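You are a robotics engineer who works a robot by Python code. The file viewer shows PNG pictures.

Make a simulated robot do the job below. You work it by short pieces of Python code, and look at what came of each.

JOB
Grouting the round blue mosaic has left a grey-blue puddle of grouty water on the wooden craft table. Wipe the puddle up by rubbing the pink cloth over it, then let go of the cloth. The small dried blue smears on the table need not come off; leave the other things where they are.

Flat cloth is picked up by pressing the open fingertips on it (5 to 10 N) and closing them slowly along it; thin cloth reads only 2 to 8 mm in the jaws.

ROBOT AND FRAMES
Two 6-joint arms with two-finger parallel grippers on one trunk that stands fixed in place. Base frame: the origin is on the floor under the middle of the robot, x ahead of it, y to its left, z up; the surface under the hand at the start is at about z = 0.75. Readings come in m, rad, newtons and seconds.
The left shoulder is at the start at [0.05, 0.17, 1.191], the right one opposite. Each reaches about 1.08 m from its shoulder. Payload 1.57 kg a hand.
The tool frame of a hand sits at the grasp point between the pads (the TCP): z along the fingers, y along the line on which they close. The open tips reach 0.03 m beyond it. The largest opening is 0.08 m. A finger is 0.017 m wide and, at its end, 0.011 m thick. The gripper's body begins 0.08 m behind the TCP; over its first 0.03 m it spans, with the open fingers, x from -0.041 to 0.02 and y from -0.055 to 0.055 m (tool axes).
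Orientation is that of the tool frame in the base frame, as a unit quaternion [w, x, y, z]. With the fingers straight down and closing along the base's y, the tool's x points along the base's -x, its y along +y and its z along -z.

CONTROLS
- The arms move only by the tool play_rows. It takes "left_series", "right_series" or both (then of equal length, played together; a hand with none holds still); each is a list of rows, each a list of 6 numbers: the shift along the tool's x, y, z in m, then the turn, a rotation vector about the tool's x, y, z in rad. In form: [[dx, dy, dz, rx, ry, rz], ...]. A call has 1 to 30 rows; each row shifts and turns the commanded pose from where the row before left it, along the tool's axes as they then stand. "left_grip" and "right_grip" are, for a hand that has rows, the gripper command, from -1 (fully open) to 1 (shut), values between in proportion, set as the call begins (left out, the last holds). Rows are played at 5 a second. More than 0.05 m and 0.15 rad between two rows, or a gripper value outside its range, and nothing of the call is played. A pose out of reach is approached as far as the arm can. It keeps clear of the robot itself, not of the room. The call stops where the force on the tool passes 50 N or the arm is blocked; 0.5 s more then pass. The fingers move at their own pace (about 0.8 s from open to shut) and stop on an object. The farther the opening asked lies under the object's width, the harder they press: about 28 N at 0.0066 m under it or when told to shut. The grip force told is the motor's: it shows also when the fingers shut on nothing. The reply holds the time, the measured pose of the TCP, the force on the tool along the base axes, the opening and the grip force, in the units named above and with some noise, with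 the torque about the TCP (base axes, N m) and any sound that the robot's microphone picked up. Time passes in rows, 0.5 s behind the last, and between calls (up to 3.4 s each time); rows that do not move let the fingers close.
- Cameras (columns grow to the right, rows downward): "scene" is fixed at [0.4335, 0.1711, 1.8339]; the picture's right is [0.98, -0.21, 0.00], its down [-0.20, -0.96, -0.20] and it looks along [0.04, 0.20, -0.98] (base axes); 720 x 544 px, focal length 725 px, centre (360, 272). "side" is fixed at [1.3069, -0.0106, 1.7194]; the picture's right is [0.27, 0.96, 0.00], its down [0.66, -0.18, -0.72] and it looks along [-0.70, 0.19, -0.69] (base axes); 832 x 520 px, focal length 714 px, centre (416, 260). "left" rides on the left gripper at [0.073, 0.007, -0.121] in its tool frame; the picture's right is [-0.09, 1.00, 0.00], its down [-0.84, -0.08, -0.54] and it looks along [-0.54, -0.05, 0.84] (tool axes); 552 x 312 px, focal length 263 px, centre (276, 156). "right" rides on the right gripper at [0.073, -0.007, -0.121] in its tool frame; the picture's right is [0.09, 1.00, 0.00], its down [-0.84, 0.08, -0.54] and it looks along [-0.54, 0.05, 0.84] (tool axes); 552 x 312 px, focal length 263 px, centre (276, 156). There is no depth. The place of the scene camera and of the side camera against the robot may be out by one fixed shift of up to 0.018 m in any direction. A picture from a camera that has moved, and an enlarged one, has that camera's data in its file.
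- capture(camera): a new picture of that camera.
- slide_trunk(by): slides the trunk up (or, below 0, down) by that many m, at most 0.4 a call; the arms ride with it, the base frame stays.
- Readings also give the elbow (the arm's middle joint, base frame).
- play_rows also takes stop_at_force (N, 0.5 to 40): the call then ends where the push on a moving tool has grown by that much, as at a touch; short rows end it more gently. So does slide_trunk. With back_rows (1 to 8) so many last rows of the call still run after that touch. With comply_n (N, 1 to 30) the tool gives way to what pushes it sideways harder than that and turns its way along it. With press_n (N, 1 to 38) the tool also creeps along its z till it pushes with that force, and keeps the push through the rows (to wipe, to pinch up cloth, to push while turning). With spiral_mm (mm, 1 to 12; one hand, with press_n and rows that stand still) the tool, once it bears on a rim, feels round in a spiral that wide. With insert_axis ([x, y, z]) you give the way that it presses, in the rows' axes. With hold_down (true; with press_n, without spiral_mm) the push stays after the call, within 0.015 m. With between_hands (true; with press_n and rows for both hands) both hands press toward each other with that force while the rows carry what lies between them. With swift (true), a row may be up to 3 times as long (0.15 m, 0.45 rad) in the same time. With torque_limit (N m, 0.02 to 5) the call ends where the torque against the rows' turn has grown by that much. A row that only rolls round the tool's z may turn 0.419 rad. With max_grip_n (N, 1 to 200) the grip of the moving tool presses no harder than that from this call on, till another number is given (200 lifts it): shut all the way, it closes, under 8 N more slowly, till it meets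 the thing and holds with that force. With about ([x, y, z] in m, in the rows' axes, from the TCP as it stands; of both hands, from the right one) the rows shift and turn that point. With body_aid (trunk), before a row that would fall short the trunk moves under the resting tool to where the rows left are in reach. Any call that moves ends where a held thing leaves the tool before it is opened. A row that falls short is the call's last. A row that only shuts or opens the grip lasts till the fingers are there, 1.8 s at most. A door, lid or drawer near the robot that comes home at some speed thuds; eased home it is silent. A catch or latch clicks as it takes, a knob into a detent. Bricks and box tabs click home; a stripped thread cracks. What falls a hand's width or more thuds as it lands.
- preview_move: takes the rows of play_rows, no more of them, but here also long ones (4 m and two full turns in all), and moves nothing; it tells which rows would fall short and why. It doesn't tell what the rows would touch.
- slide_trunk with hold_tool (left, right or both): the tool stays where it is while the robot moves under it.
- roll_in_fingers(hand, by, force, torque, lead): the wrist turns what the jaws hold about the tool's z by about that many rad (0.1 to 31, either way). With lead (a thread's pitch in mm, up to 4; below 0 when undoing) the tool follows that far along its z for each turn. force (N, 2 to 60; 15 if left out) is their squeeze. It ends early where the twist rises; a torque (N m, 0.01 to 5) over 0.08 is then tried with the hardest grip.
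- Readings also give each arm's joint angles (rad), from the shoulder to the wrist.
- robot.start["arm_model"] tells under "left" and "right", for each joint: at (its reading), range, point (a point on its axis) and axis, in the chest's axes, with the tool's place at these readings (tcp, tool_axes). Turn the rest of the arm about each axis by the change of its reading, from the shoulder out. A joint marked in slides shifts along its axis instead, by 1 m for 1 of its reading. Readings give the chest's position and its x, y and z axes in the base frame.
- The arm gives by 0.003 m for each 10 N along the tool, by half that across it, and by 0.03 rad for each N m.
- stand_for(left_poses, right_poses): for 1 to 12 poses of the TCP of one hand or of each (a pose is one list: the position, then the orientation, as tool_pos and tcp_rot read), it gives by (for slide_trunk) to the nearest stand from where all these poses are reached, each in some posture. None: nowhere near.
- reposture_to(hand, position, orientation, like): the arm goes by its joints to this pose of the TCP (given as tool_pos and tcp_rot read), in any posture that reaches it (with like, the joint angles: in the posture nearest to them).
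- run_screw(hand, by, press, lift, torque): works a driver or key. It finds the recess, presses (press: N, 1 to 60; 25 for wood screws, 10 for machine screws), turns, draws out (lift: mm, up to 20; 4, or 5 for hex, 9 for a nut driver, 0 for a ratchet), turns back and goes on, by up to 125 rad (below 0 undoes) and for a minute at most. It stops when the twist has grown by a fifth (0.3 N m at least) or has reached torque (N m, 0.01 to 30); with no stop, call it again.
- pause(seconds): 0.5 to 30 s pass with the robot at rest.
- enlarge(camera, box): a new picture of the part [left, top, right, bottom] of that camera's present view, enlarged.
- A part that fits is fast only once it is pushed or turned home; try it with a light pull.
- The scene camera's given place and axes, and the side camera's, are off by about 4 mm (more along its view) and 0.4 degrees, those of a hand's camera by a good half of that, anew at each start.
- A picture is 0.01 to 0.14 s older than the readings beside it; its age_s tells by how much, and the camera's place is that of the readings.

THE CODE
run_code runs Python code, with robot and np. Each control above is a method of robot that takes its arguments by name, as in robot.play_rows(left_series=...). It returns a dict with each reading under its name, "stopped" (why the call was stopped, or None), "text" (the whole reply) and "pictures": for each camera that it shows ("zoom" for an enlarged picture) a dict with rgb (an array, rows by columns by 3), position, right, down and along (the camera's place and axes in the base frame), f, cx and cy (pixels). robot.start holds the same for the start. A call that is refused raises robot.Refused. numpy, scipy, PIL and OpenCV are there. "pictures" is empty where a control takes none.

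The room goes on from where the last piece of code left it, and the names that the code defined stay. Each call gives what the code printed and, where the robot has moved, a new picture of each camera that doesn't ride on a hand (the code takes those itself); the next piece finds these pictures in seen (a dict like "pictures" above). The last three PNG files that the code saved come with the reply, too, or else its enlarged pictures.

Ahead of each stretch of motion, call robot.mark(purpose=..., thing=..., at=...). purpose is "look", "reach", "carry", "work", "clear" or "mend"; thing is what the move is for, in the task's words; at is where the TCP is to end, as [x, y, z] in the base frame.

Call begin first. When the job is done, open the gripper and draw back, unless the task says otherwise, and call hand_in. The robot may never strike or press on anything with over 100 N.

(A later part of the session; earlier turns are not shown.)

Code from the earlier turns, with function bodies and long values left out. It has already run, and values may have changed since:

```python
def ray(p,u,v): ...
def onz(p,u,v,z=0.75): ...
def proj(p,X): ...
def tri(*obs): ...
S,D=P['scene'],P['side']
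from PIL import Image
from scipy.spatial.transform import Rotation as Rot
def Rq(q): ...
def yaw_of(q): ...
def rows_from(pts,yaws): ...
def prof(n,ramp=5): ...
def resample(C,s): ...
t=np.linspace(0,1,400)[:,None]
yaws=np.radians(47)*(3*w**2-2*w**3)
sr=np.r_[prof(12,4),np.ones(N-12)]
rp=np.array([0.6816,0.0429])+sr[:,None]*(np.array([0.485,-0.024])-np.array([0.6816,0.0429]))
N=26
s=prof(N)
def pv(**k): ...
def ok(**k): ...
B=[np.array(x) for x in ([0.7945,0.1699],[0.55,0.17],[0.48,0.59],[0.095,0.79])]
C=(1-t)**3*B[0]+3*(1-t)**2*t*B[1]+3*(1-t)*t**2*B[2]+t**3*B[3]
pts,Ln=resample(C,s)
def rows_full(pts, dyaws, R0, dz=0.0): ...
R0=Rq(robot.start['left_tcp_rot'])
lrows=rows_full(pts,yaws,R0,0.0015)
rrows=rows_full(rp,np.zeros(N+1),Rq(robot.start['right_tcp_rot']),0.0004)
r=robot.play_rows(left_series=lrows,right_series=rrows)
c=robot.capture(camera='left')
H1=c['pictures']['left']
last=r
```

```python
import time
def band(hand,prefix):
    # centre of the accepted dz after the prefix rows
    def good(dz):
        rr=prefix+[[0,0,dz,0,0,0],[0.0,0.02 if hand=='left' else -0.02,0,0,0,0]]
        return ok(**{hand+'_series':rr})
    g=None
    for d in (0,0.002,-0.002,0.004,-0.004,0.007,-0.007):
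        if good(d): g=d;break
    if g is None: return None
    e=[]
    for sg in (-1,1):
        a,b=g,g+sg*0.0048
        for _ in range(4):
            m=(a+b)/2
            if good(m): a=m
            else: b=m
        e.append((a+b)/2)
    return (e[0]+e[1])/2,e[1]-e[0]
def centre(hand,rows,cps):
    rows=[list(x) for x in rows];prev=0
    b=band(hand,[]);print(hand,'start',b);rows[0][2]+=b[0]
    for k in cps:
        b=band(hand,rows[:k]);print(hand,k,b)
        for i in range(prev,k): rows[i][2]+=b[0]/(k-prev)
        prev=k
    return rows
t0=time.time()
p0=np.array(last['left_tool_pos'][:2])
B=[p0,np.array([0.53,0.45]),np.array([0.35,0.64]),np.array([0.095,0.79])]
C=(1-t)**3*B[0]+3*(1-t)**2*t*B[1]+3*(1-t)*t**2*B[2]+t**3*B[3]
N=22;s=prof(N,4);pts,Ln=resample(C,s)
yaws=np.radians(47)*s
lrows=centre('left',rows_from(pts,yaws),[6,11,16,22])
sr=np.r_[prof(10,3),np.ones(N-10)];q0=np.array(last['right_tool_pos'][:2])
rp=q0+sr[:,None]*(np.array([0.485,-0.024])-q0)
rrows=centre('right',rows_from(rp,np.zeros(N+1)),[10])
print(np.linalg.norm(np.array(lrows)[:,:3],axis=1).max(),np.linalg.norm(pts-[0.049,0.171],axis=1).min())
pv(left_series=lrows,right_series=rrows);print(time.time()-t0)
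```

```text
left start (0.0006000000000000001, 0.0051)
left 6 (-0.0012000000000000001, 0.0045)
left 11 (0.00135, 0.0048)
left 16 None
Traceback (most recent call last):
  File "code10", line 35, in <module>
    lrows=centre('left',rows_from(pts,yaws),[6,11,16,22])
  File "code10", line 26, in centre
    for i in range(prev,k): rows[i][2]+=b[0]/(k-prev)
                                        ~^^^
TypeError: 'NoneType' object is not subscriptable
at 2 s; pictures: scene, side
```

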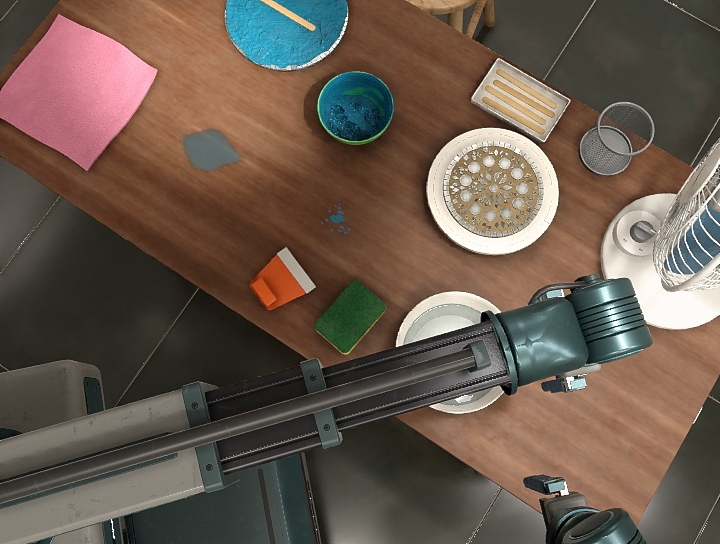

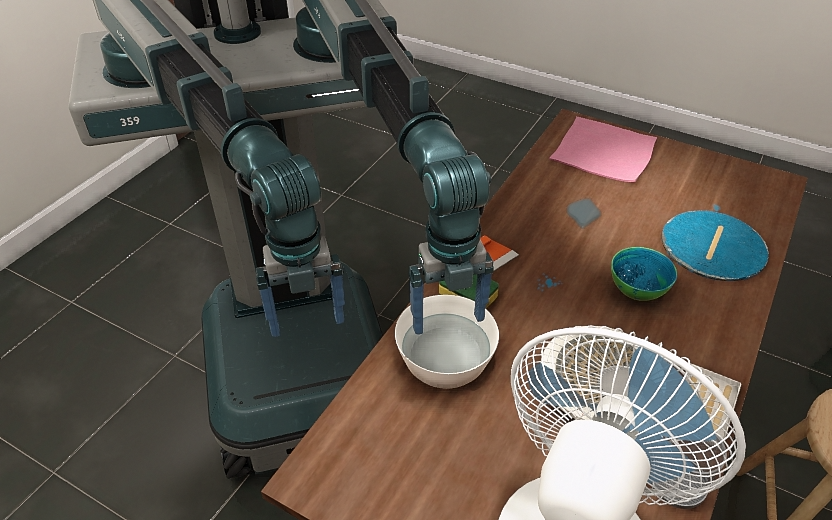

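```python
t0=time.time()
base=rows_from(pts,yaws)
pv(left_series=base)
rows=[list(x) for x in base]
for k in range(0,N+1):
    b=band('left',rows[:k])
    d=pts[k]-[0.049,0.171]
    print(k,pts[k].round(3),round(np.linalg.norm(d),3),round(np.degrees(np.arctan2(d[1],d[0])),1),b)
    if b is None: pv(left_series=rows[:k]);break
print(time.time()-t0)
```

```text
left hand would fall short: row 14 (row 14: the arm can't take that pose from this posture; short by 0.021 m and 0.017 rad; another posture of the arm reaches the last pose; with body_aid the robot looks for a place from which the
0 [0.662 0.215] 0.615 4.1 (0.0006000000000000001, 0.0051)
1 [0.658 0.222] 0.611 4.8 (-0.00015000000000000018, 0.0048000000000000004)
2 [0.646 0.243] 0.601 6.9 (0.00014999999999999996, 0.006)
3 [0.628 0.273] 0.588 10.0 (-0.00014999999999999996, 0.006)
4 [0.605 0.309] 0.573 13.9 (-0.0004499999999999999, 0.006)
5 [0.581 0.344] 0.56 18.0 (-0.00105, 0.006)
6 [0.557 0.379] 0.548 22.3 (-0.00105, 0.0054)
7 [0.531 0.413] 0.539 26.7 (-0.0009, 0.0051)
8 [0.504 0.446] 0.532 31.2 (-0.00014999999999999996, 0.006)
9 [0.476 0.479] 0.526 35.8 (-0.0004499999999999999, 0.006)
10 [0.447 0.51 ] 0.523 40.4 (0.00030000000000000014, 0.0051)
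11 [0.418 0.541] 0.523 45.1 (0.0006000000000000001, 0.0045000000000000005)
12 [0.387 0.571] 0.524 49.8 (0.0015, 0.0045)
13 [0.356 0.6  ] 0.528 54.4 (0.0016499999999999998, 0.006)
14 [0.324 0.628] 0.534 59.0 None
    left hand would fall short: row 14 (row 14: the arm can't take that pose from this posture; short by 0.021 m and 0.017 rad; another posture of the arm reaches the last pose; with body_aid the robot looks for a place from which the
33.3039984703064
at 2 s; pictures: scene, side
```

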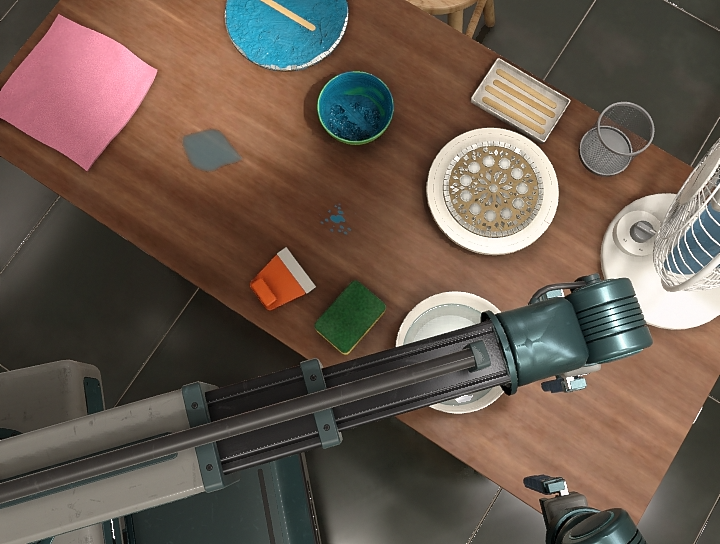

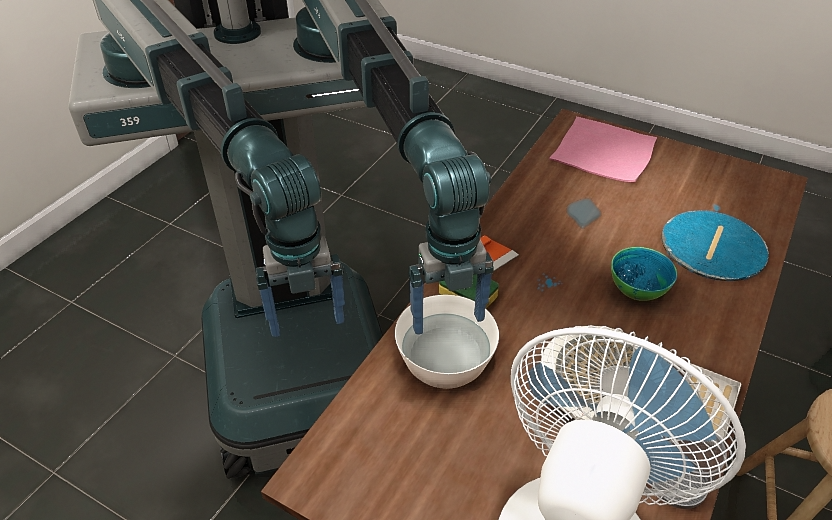

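```python
t0=time.time()
lrows=centre('left',rows_from(pts,yaws),list(range(2,23,2)))
rrows=centre('right',rows_from(rp,np.zeros(N+1)),[2,4,6,8,10])
print((np.cumsum(np.array(lrows)[:,2])*1000).round(1));print((np.cumsum(np.array(rrows)[:,2])*1000).round(1))
pv(left_series=lrows,right_series=rrows);print(time.time()-t0)
```

```text
left start (0.0006000000000000001, 0.0051)
left 2 (-0.0004499999999999999, 0.006)
left 4 (-0.00075, 0.006)
left 6 (0.00015000000000000018, 0.0048000000000000004)
left 8 (0.00014999999999999996, 0.006)
left 10 (0.0006000000000000001, 0.0051)
left 12 (0.00014999999999999996, 0.006)
left 14 (0.0023, 0.004499999999999999)
left 16 (0.0004499999999999999, 0.006)
left 18 (-0.0004499999999999999, 0.006)
left 20 (-0.00165, 0.0048)
left 22 (0.0004499999999999999, 0.006)
Traceback (most recent call last):
  File "code12", line 4, in <module>
    rrows=centre('right',rows_from(rp,np.zeros(N+1)),[2,4,6,8,10])
                         ~~~~~~~~~^^^^^^^^^^^^^^^^^^
  File "code4", line 10, in rows_from
    rows.append([float(-np.cos(a)*d[0]-np.sin(a)*d[1]),float(-np.sin(a)*d[0]+np.cos(a)*d[1]),0.,0.,0.,float(-(yaws[i]-yaws[i-1]))])
                                                                                                              ~~~~^^^
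IndexError: index 23 is out of bounds for axis 0 with size 23
at 2 s; pictures: scene, side
```

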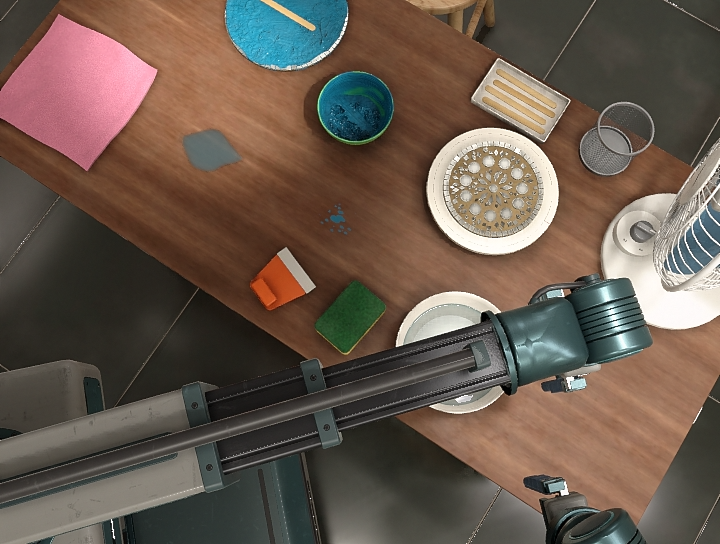

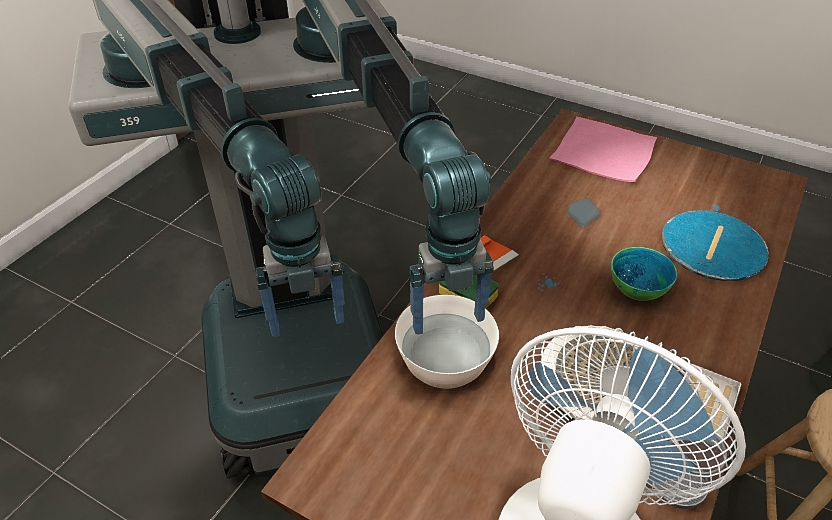

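```python
sr=np.r_[prof(10,3),np.ones(N-10)];q0=np.array(last['right_tool_pos'][:2])
rp=q0+sr[:,None]*(np.array([0.485,-0.024])-q0)
rrows=centre('right',rows_from(rp,np.zeros(N+1)),[2,4,6,8,10])
print((np.cumsum(np.array(lrows)[:,2])*1000).round(1));print((np.cumsum(np.array(rrows)[:,2])*1000).round(1))
pv(left_series=lrows,right_series=rrows)
```

```text
right start (0.00195, 0.005399999999999999)
right 2 (0.0015, 0.0050999999999999995)
right 4 (-0.00014999999999999996, 0.0054)
right 6 (0.00030000000000000014, 0.0051)
right 8 (-0.0004499999999999999, 0.006)
right 10 (0.00014999999999999996, 0.006)
[ 0.4  0.2 -0.2 -0.6 -0.5 -0.4 -0.4 -0.3  0.   0.3  0.4  0.5  1.6  2.8
  3.   3.2  3.   2.8  1.9  1.1  1.3  1.6]
[2.7 3.4 3.4 3.3 3.4 3.6 3.4 3.2 3.2 3.3 3.3 3.3 3.3 3.3 3.3 3.3 3.3 3.3
 3.3 3.3 3.3 3.3]
    every row is in reach
at 2 s; pictures: scene, side
```

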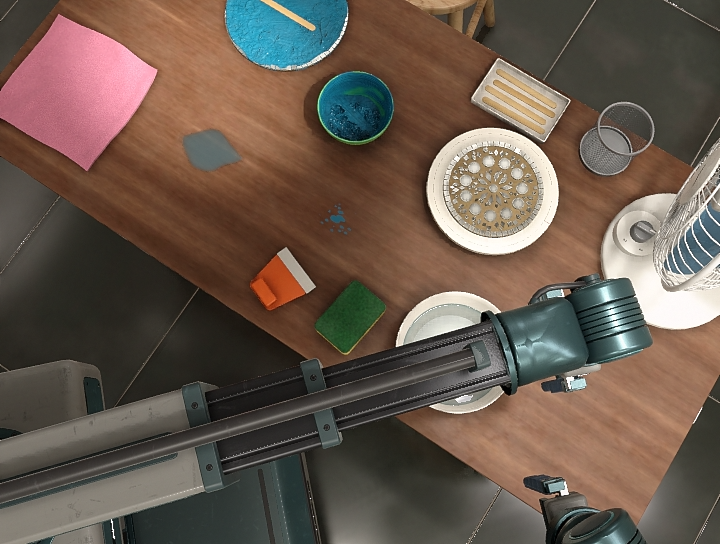

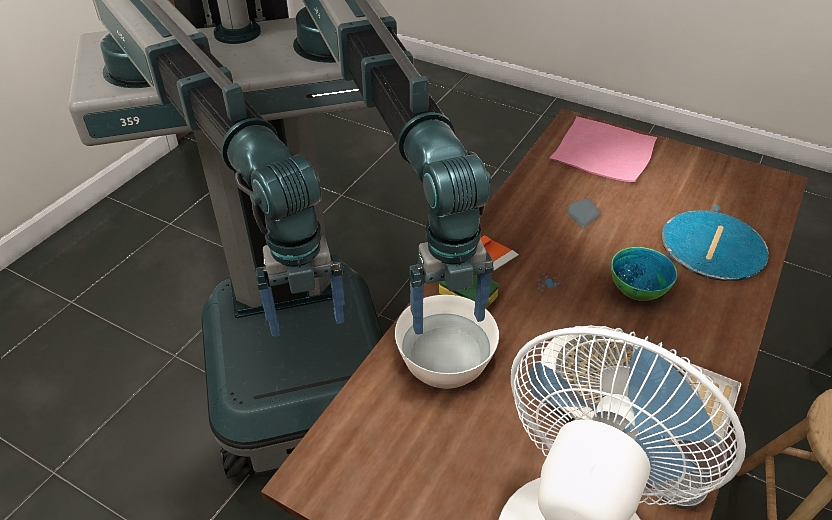

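```python
robot.mark(purpose='reach',thing='pink cloth',at=[0.095,0.79,0.783])
r=robot.play_rows(left_series=lrows,right_series=rrows);last=r
print(r['text'])
c=robot.capture(camera='left');H1=c['pictures']['left']
Image.fromarray(H1['rgb'].astype(np.uint8)).resize((1104,624),Image.LANCZOS).save('h1.png')
```

```text
time: 3.6
left_tool_pos: [0.5974, 0.3254, 0.9685]
left_tcp_rot: [0.0, -0.067, 0.998, -0.001]
left_wrist_force: [0.1, 0.2, 0.3]
left_moment: [-0.01, -0.02, 0.0]
left_opening: 0.0801
left_gripper_force: 0.2
left_joint angles: [0.276, 0.0, 0.056, 0.112, -0.002, -1.571, -0.143]
left_elbow: [0.5006, 0.2951, 1.1919]
left hand out of reach, approached as far as the arm can: row 5 (row 5: the arm can't take that pose from this posture; short by 0.021 m and 0.017 rad)
right_tool_pos: [0.5489, -0.0005, 0.9688]
right_tcp_rot: [-0.001, -0.001, 1.0, 0.001]
right_wrist_force: [0.4, -0.1, -0.2]
right_moment: [0.02, 0.01, -0.03]
right_opening: 0.08
right_gripper_force: 0.1
right_joint angles: [-0.328, 0.0, 0.049, 0.079, 0.0, -1.571, 0.326]
right_elbow: [0.4501, -0.0333, 1.1894]
left joints allow a turn about the tool's z of: [2.793, -3.142]
right joints allow a turn about the tool's z of: [2.618, -3.316]
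trunk travel left (down, up): [-0.696, 0.274]
chest position: [0.0005, 0.0012, 1.1896]
chest axes: [[1.0, -0.0001, -0.0012], [0.0001, 1.0, -0.0004], [0.0012, 0.0004, 1.0]]
at 4 s; pictures: scene, side, h1.png
```

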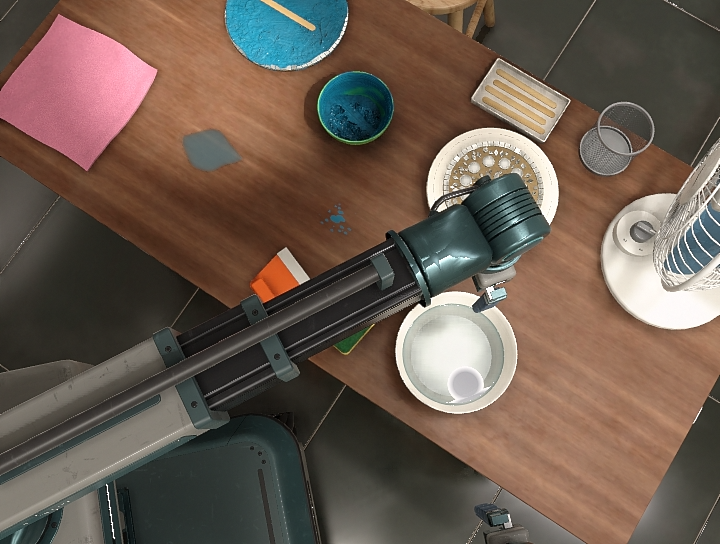

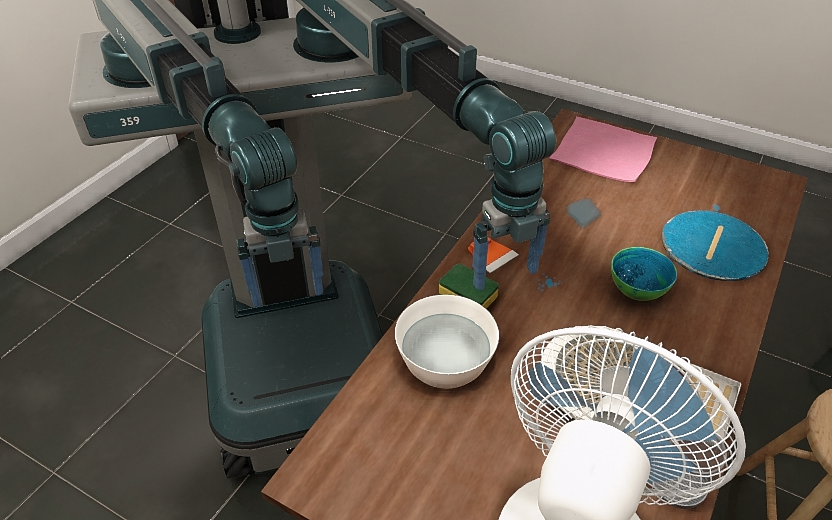

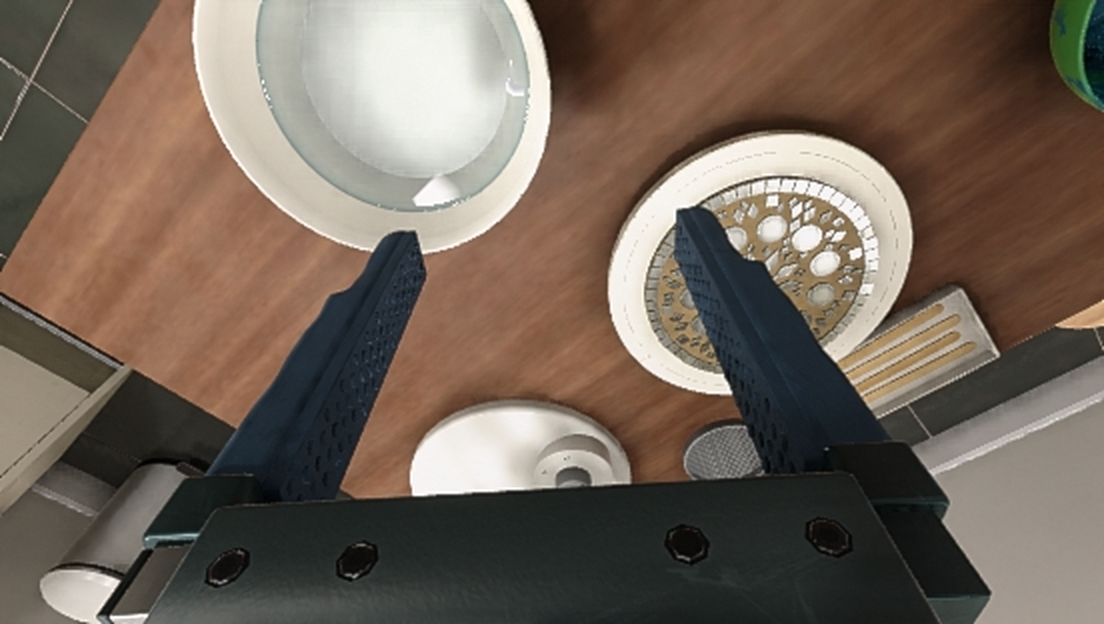

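```python
print(band('left',[]),band('right',[]))
for hand in ('left','right'):
    out=[]
    for dz in np.arange(-0.006,0.0061,0.001):
        tx=robot.preview_move(**{hand+'_series':[[0,0,float(dz),0,0,0]]})['text']
        out.append((round(dz*1000),'ok' if tx.startswith('every') else tx.split('short by ')[1][:7]))
    print(hand,out)
for dz in (0.0005,-0.0005,0.001,-0.001):
    print(dz);pv(left_series=[[0,0.005,dz,0,0,0]]*30)
c=robot.capture(camera='right');HR=c['pictures']['right'];print(c['text'])
Image.fromarray(HR['rgb'].astype(np.uint8)).resize((1104,624),Image.LANCZOS).save('hr.png')
```

```text
(-0.0004499999999999999, 0.006) (0.0012, 0.0063)
left [(-6, '0.006 m'), (-5, '0.005 m'), (-4, '0.004 m'), (-3, 'ok'), (-2, 'ok'), (-1, 'ok'), (0, 'ok'), (1, 'ok'), (2, 'ok'), (3, '0.003 m'), (4, '0.004 m'), (5, '0.005 m'), (6, '0.006 m')]
right [(-6, '0.007 m'), (-5, '0.006 m'), (-4, '0.005 m'), (-3, '0.004 m'), (-2, '0.003 m'), (-1, 'ok'), (0, 'ok'), (1, 'ok'), (2, 'ok'), (3, 'ok'), (4, 'ok'), (5, '0.004 m'), (6, '0.005 m')]
0.0005
    left hand would fall short: row 3, 7, 15, 20, 27 (row 3: the arm can't take that pose from this posture; short by 0.006 m and 0.0 rad; no clear posture reaches the last pose from here; with body_aid the robot looks for a place fro
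-0.0005
    left hand would fall short: row 10, 14, 19, 25 (row 10: the arm can't take that pose from this posture; short by 0.006 m and 0.0 rad; no clear posture reaches the last pose from here; with body_aid the robot looks for a place from
0.001
    left hand would fall short: row 2, 4, 6, 9, 12, 16, 19, 22, 26, 28 (row 2: the arm can't take that pose from this posture; short by 0.006 m and 0.0 rad; no clear posture reaches the last pose from here; with body_aid the robot loo
-0.001
    left hand would fall short: row 5, 8, 11, 13, 16, 19, 22, 25, 29 (row 5: the arm can't take that pose from this posture; short by 0.006 m and 0.0 rad; no clear posture reaches the last pose from here; it does with the tool turned 
taken
at 4 s; pictures: scene, side, hr.png
```

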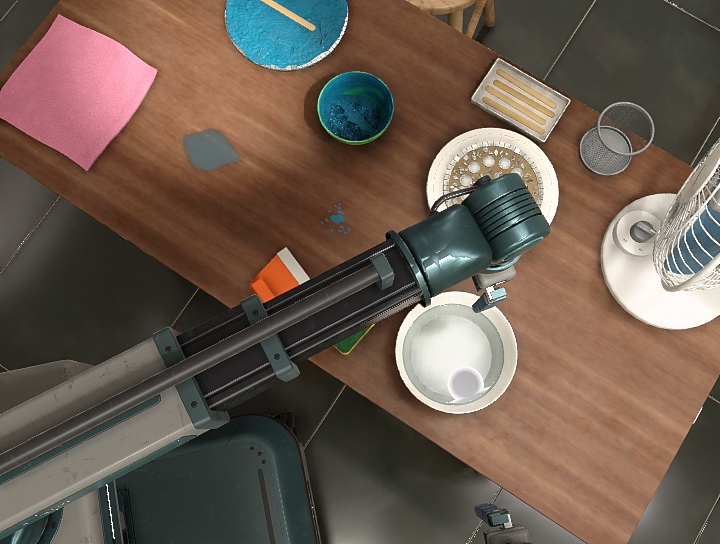

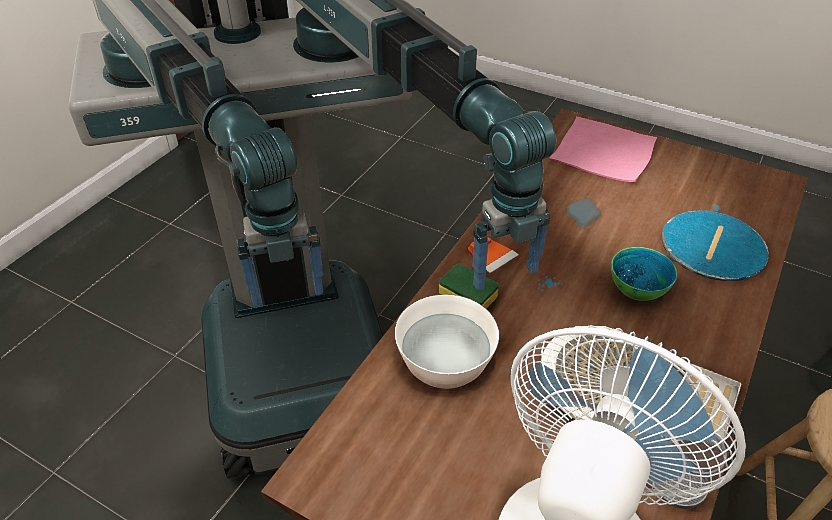

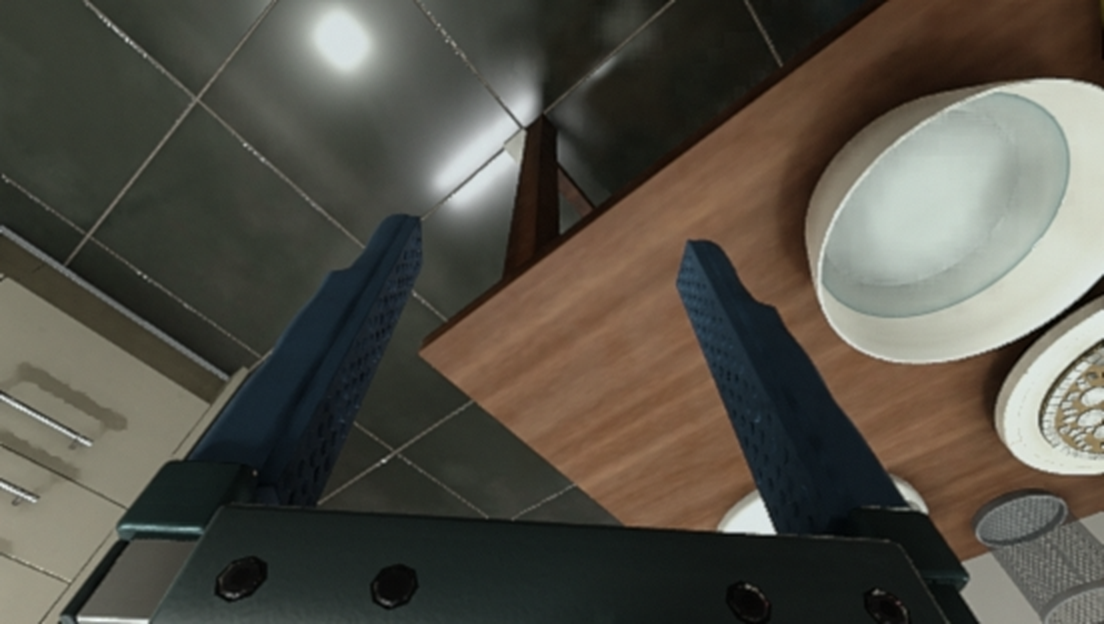

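```python
print(onz(HR,210,176),onz(HR,444,0))
def short(rr,hand='left'):
    tx=robot.preview_move(**{hand+'_series':[[float(x) for x in a] for a in rr]})['text']
    return 'ok' if tx.startswith('every') else tx.split('short: ')[1].split(' (')[0]+' | '+tx.split('short by ')[1][:7]
for L_ in (0.005,0.01,0.02,0.03,0.04,0.048):
    print(L_,'y',short([[0,L_*(1 if (i//2)%2==0 else -1),0,0,0,0] for i in range(30)]),
      '  x',short([[L_*(-1 if (i//2)%2==0 else 1),0,0,0,0,0] for i in range(30)]))
print('still',short([[0]*6]*30))
for L_ in (0.005,0.01,0.02,0.04):
  for dz in (0.0015,-0.0015):
    print(L_,dz,'y',short([[0,L_*(1 if (i//2)%2==0 else -1),dz*(i==0),0,0,0] for i in range(30)]),
      '  x',short([[L_*(-1 if (i//2)%2==0 else 1),0,dz*(i==0),0,0,0] for i in range(30)]))
```

```text
[ 0.743119   -0.09068712  0.75      ] [0.47243594 0.17870857 0.75      ]
0.005 y row 9 | 0.005 m   x row 9 | 0.006 m
0.01 y row 5 | 0.011 m   x row 5 | 0.01 m 
0.02 y row 5, 16 | 0.011 m   x row 5, 16 | 0.01 m 
0.03 y row 5, 14 | 0.021 m   x row 5, 14 | 0.019 m
0.04 y row 5, 14 | 0.032 m   x row 5, 14 | 0.029 m
0.048 y row 5, 13, 16, 20, 25, 28, 30 | 0.038 m   x row 5, 13, 16, 20, 25, 28 | 0.035 m
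still ok
0.005 0.0015 y row 3 | 0.006 m   x row 3 | 0.005 m
0.005 -0.0015 y ok   x ok
0.01 0.0015 y row 3 | 0.011 m   x row 3 | 0.01 m 
0.01 -0.0015 y ok   x ok
0.02 0.0015 y row 3 | 0.021 m   x row 3 | 0.019 m
0.02 -0.0015 y ok   x ok
0.04 0.0015 y row 3, 16, 20, 25, 28 | 0.02 m    x row 3, 16, 20, 25, 28 | 0.019 m
0.04 -0.0015 y row 16, 20, 25, 28 | 0.019 m   x row 16, 20, 25, 28 | 0.02 m
at 4 s; pictures: scene, side
```

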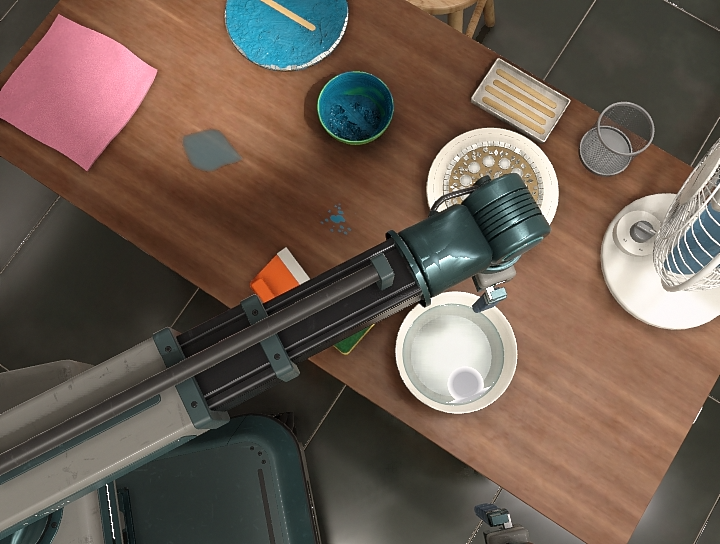

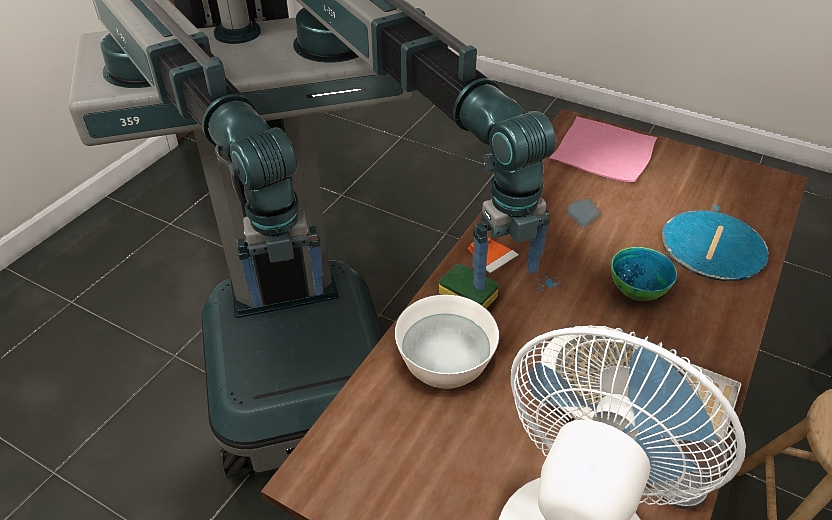

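```python
a=np.radians(47)
robot.mark(purpose='reach',thing='pink cloth',at=[0.095,0.79,0.783])
try:
    r=robot.reposture_to(hand='left',position=[0.095,0.79,0.9688],orientation=[0,-float(np.sin(a/2)),float(np.cos(a/2)),0],like=[1.497,0,0.1,0.117,0,-1.571,-0.676]);last=r
    print(r['text'])
    c=robot.capture(camera='left');H1=c['pictures']['left']
    Image.fromarray(H1['rgb'].astype(np.uint8)).resize((1104,624),Image.LANCZOS).save('h1.png')
except robot.Refused as e: print('refused',e)
```

```text
time: 8.0
left_tool_pos: [0.0935, 0.7893, 0.9689]
left_tcp_rot: [-0.001, -0.399, 0.917, 0.0]
left_wrist_force: [-0.1, 0.0, 0.1]
left_moment: [0.01, -0.03, 0.0]
left_opening: 0.0801
left_gripper_force: 0.0
left_joint angles: [1.497, 0.0, 0.087, 0.133, -0.002, -1.571, -0.677]
left_elbow: [0.0878, 0.6898, 1.1897]
right_tool_pos: [0.5493, 0.0011, 0.9689]
right_tcp_rot: [-0.001, 0.0, 1.0, 0.0]
right_wrist_force: [0.3, -0.3, -0.5]
right_moment: [-0.01, 0.01, 0.01]
right_opening: 0.08
right_gripper_force: 0.0
right_joint angles: [-0.328, 0.0, 0.049, 0.079, 0.0, -1.573, 0.326]
right_elbow: [0.4563, -0.0322, 1.1906]
trunk travel left (down, up): [-0.696, 0.274]
chest position: [0.0016, 0.0012, 1.1897]
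chest axes: [[1.0, 0.0, -0.0005], [0.0, 1.0, -0.0012], [0.0005, 0.0012, 1.0]]
at 8 s; pictures: scene, side, h1.png
```

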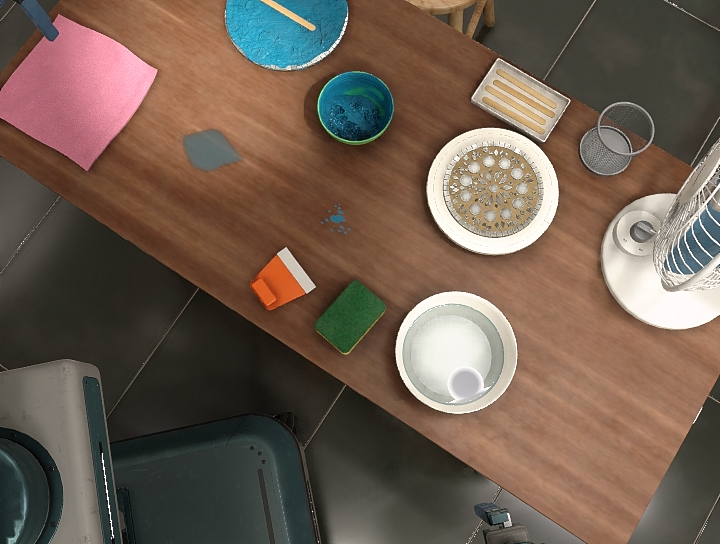

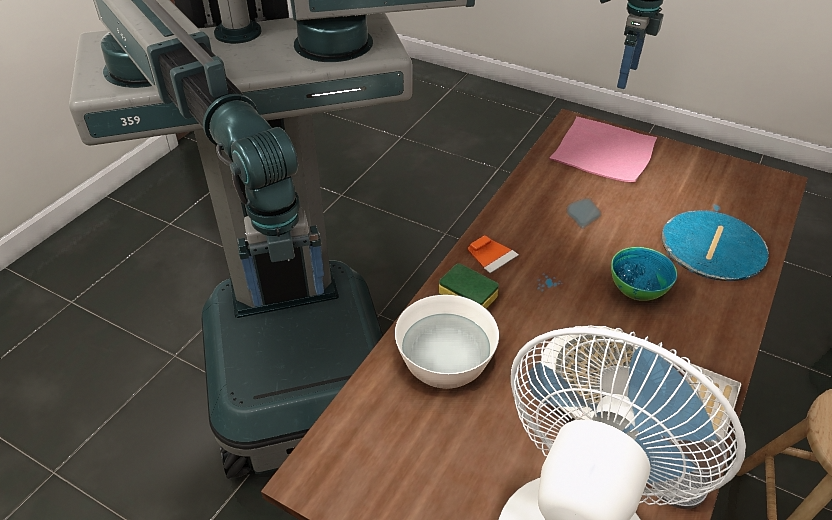

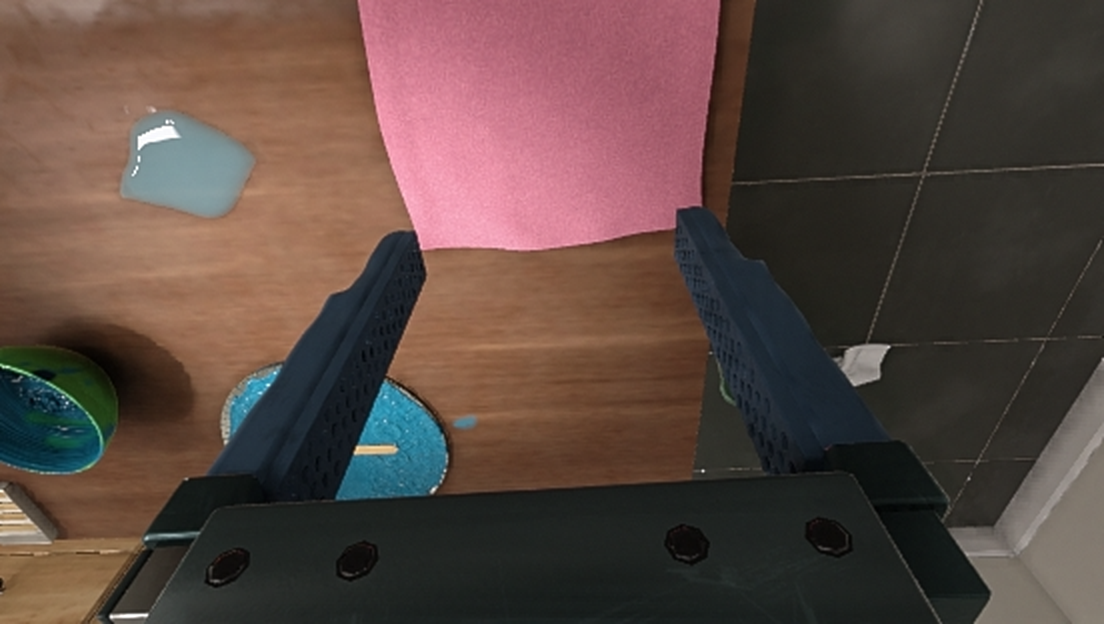

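```python
a=np.radians(47);V=np.array([np.cos(a),np.sin(a)]);U=np.array([np.sin(a),-np.cos(a)])
pud=[onz(H1,u/2,v/2) for u,v in [(120,195),(127,160),(133,125),(165,109),(210,125),(256,160),(235,205),(215,218),(170,207)]]
pud=np.array(pud)[:,:2];PC=(pud.min(0)+pud.max(0))/2
print(pud.round(3),PC)
def uv(p): d=np.array(p)[:2]-PC; return np.array([d@U,d@V]).round(3)
print([tuple(map(float,uv(p))) for p in pud])
for n,(u,v) in dict(c2=(420,250),c1=(702,228),left=(360,0),right=(720,0),mosaic=(310,362),mosaic2=(235,385),bowlbase=(70,385),edge=(735,185)).items():
    p=onz(H1,u/2,v/2,0.753);print(n,p.round(3),uv(p))
print('tcp',uv(last['left_tool_pos']),'spreader',uv(onz(D,519,255)),uv(onz(D,485,236)),'edge',uv([0.2,0.452]))
print('c2',tri((H1,210,125),(D,636,181)),tri((H1,210,125),(S,158,70)))
print('pud tip',tri((H1,60,97.5),(D,520+223*0.337/1,0)) if 0 else tri((H1,60,97.5),(D,582,228)),tri((H1,60,97.5),(S,242,159)))
```

```text
[[0.327 0.607]
 [0.3   0.602]
 [0.274 0.597]
 [0.252 0.609]
 [0.242 0.633]
 [0.244 0.664]
 [0.283 0.667]
 [0.301 0.661]
 [0.313 0.635]] [0.28483883 0.6322017 ]
[(0.049, 0.01), (0.031, -0.012), (0.016, -0.033), (-0.008, -0.04), (-0.032, -0.028), (-0.052, -0.004), (-0.025, 0.024), (-0.008, 0.032), (0.019, 0.021)]
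c2 [0.226 0.78  0.753] [-0.144  0.067]
c1 [0.082 0.916 0.753] [-0.341  0.069]
left [0.12  0.669 0.753] [-0.145 -0.085]
right [-0.012  0.817  0.753] [-0.343 -0.067]
mosaic [0.369 0.77  0.753] [-0.032  0.158]
mosaic2 [0.432 0.735 0.753] [0.038 0.176]
bowlbase [0.524 0.632 0.753] [0.175 0.163]
edge [0.048 0.908 0.753] [-0.361  0.04 ]
tcp [-0.247 -0.016] spreader [ 0.175 -0.071] [ 0.155 -0.154] edge [ 0.061 -0.19 ]
c2 (array([0.22291284, 0.78304104, 0.76329487]), [np.float64(0.005126645590545937), np.float64(0.005126645590545851)]) (array([0.22793734, 0.78183299, 0.75221419]), [np.float64(0.0025690045351360303), np.float64(0.002569004535135947)])
pud tip (array([0.3254837 , 0.61053549, 0.75395002]), [np.float64(0.002950172635617796), np.float64(0.0029501726356176462)]) (array([0.33312323, 0.60675692, 0.74583079]), [np.float64(0.002926685227686394), np.float64(0.002926685227686361)])
at 8 s; pictures: none, as the robot has not moved
```

```python
def show(r):
    print(r['time'],r['stopped'],'pos',r['left_tool_pos'],'F',r['left_wrist_force'],'M',r['left_moment'],'open',r['left_opening'],r['left_gripper_force'],'| RF',r['right_wrist_force'],'chest z',r['chest position'][2])
    for l in r['text'].split('\n'):
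        if 'reach' in l or 'sound' in l or 'press' in l or 'stop' in l: print('   ',l)
def snap(name='h.png'):
    p=robot.capture(camera='left')['pictures']['left']
    Image.fromarray(p['rgb'].astype(np.uint8)).resize((1104,624),Image.LANCZOS).save(name);return p
robot.mark(purpose='reach',thing='pink cloth',at=[0.094,0.789,0.783])
r=robot.slide_trunk(by=-0.172);show(r)
if r['stopped'] is None and abs(r['left_wrist_force'][2])<2 and abs(r['right_wrist_force'][2])<3:
    r=robot.slide_trunk(by=-0.017,stop_at_force=4);show(r)
last=r
H2=snap()
```

```text
10.5 None pos [0.0945, 0.7896, 0.7967] F [-0.8, 0.1, 0.5] M [0.0, 0.01, 0.0] open 0.0801 0.0 | RF [0.2, 0.0, 0.1] chest z 1.0179
12.2 the force on the tool changed by as much as was asked; the commanded pose is now the measured one pos [0.0951, 0.7907, 0.7836] F [0.1, 1.1, 3.0] M [0.02, 0.01, -0.02] open 0.0801 0.0 | RF [0.1, 0.1, -1.2] chest z 1.0047
    stopped: the force on the tool changed by as much as was asked; the commanded pose is now the measured one
at 12 s; pictures: scene, side, h.png
```

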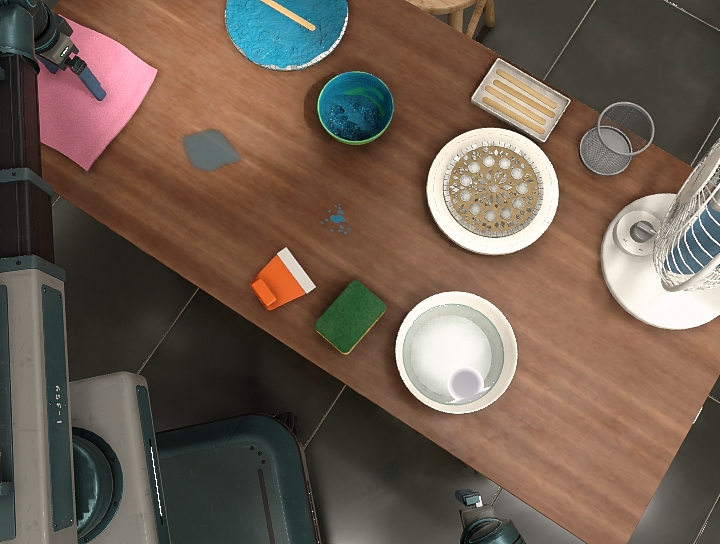

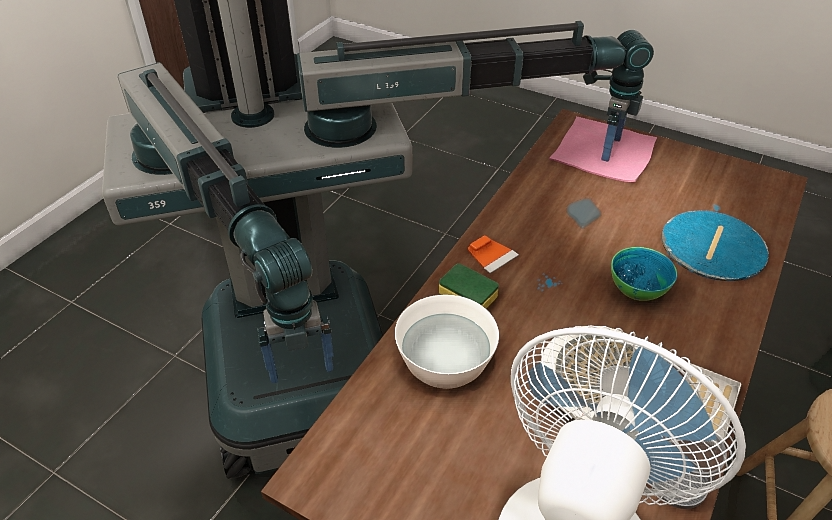

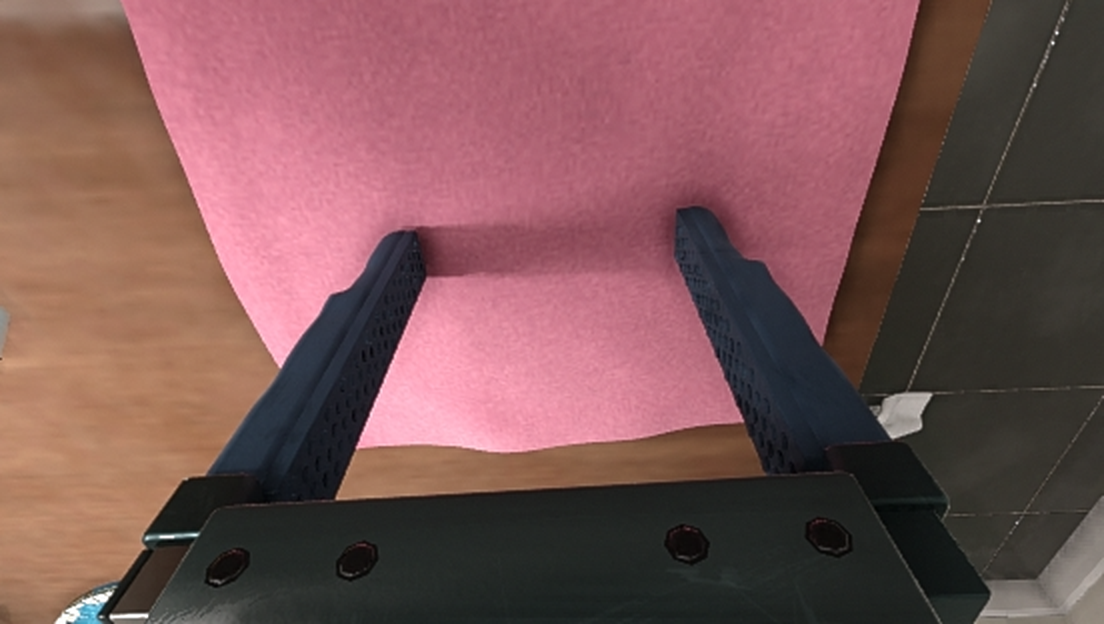

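```python
robot.mark(purpose='reach',thing='pink cloth',at=[0.095,0.790,0.783])
r=robot.play_rows(left_series=[[0.]*6]*4,press_n=7);last=r
print(r['text'])
```

```text
time: 12.7
left_tool_pos: [0.0951, 0.7907, 0.7836]
left_tcp_rot: [-0.001, -0.4, 0.917, 0.0]
left_wrist_force: [0.0, 0.8, 3.9]
left_mean force: [-0.06, 0.46, 3.61]
left_moment: [0.02, -0.03, 0.0]
left_opening: 0.0801
left_gripper_force: 0.2
left_joint angles: [1.497, 0.0, 0.087, 0.133, -0.002, -1.569, -0.677]
left_elbow: [0.0842, 0.6923, 1.0071]
left hand out of reach, approached as far as the arm can: row 2 (row 2: the arm can't take that pose from this posture; short by 0.0 m and 0.0 rad)
right_tool_pos: [0.5487, -0.0007, 0.7838]
right_tcp_rot: [-0.001, 0.0, 1.0, 0.0]
right_wrist_force: [-0.1, -1.1, 0.7]
right_mean force: [0.15, 0.28, 0.02]
right_moment: [-0.06, 0.01, -0.03]
right_opening: 0.08
right_gripper_force: 0.0
right_joint angles: [-0.326, 0.0, 0.049, 0.079, 0.0, -1.573, 0.325]
right_elbow: [0.4528, -0.032, 1.0048]
left joints allow a turn about the tool's z of: [2.269, -3.665]
trunk travel left (down, up): [-0.51, 0.46]
chest position: [0.0001, 0.0006, 1.0047]
chest axes: [[1.0, 0.0, -0.0004], [0.0, 1.0, -0.0009], [0.0004, 0.0009, 1.0]]
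at 13 s; pictures: scene, side
```

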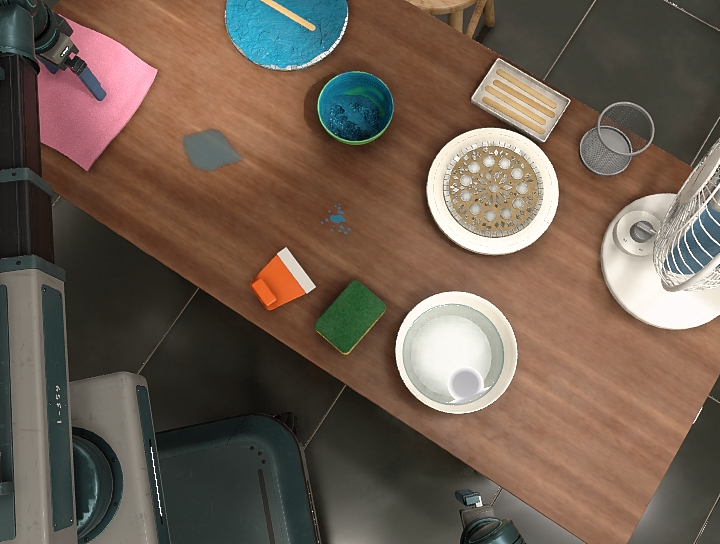

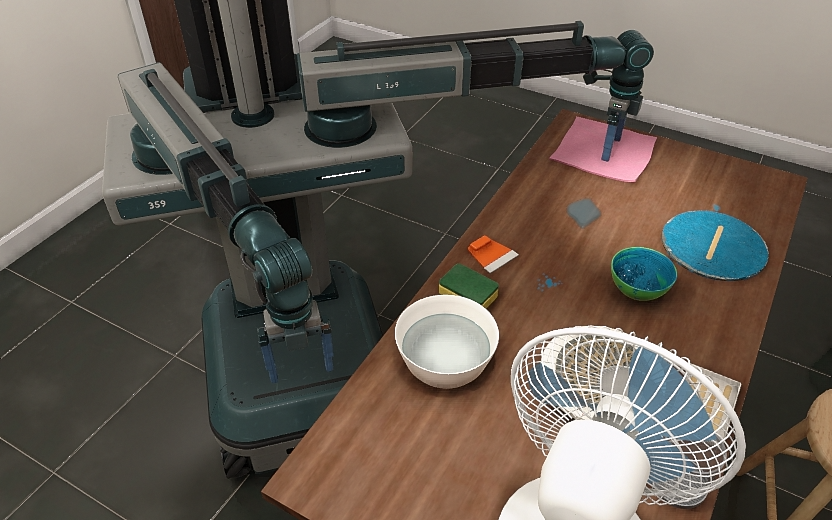

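```python
try:
    r=robot.slide_trunk(by=-0.0006);show(r);last=r
except robot.Refused as e: print('refused',e)
```

```text
13.2 None pos [0.0951, 0.7907, 0.7837] F [-0.4, 0.7, 4.3] M [0.02, -0.03, 0.0] open 0.0801 0.1 | RF [-0.7, 0.2, -0.1] chest z 1.0047
at 13 s; pictures: scene, side
```

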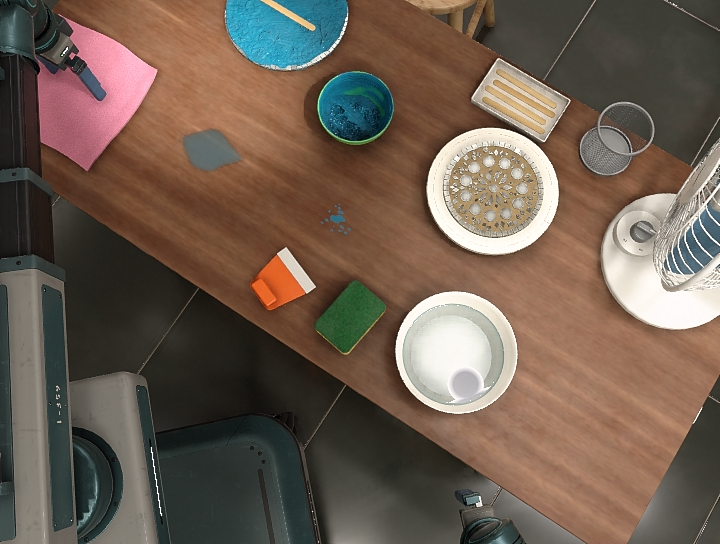

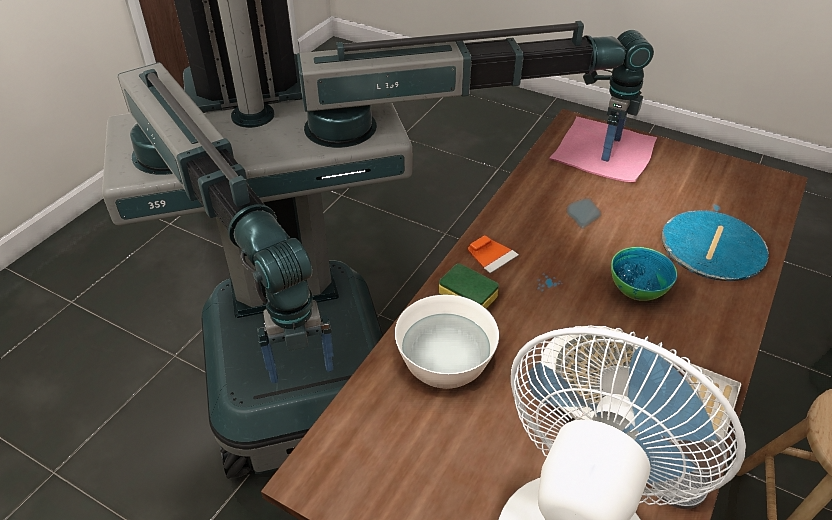

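```python
r=robot.slide_trunk(by=-0.0012);show(r);last=r
```

```text
13.8 None pos [0.0954, 0.7895, 0.7822] F [-0.6, 0.8, 15.8] M [0.01, -0.06, 0.02] open 0.0801 0.0 | RF [0.3, 0.2, 0.1] chest z 1.0031
at 14 s; pictures: scene, side
```

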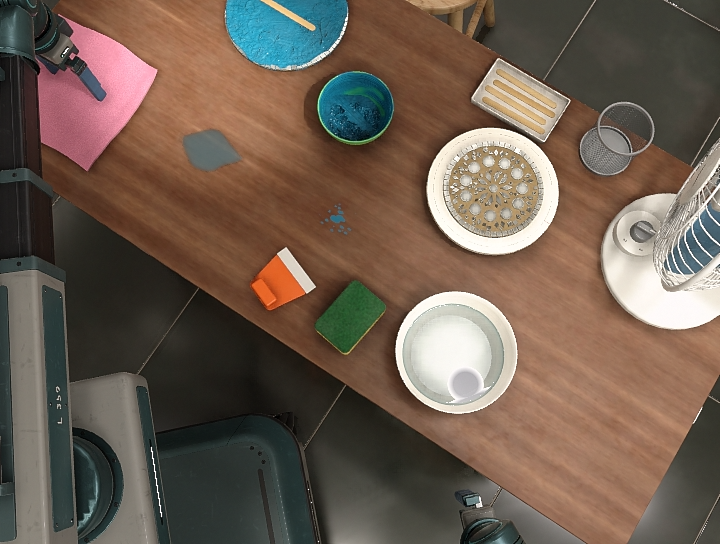

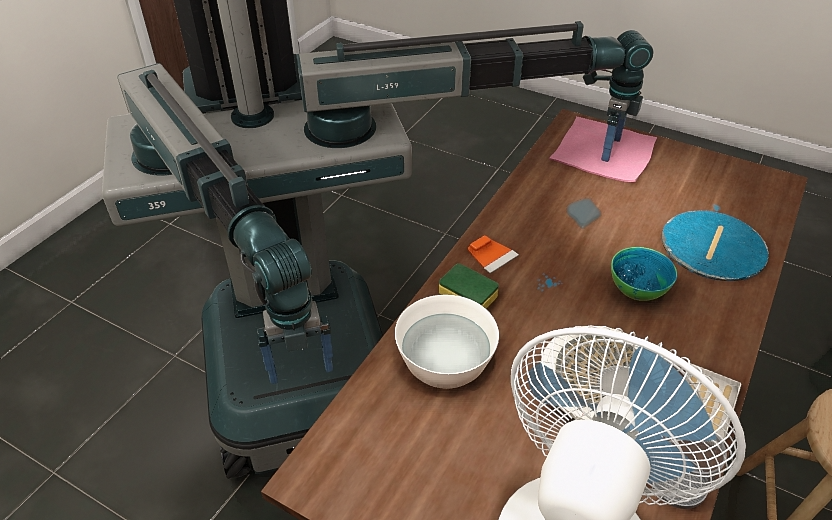

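```python
r=robot.slide_trunk(by=0.0011);show(r);last=r
```

```text
14.4 None pos [0.0954, 0.7895, 0.7821] F [-0.3, 1.8, 17.7] M [0.03, -0.03, 0.01] open 0.0801 0.1 | RF [-0.4, 0.0, 0.3] chest z 1.003
at 14 s; pictures: scene, side
```

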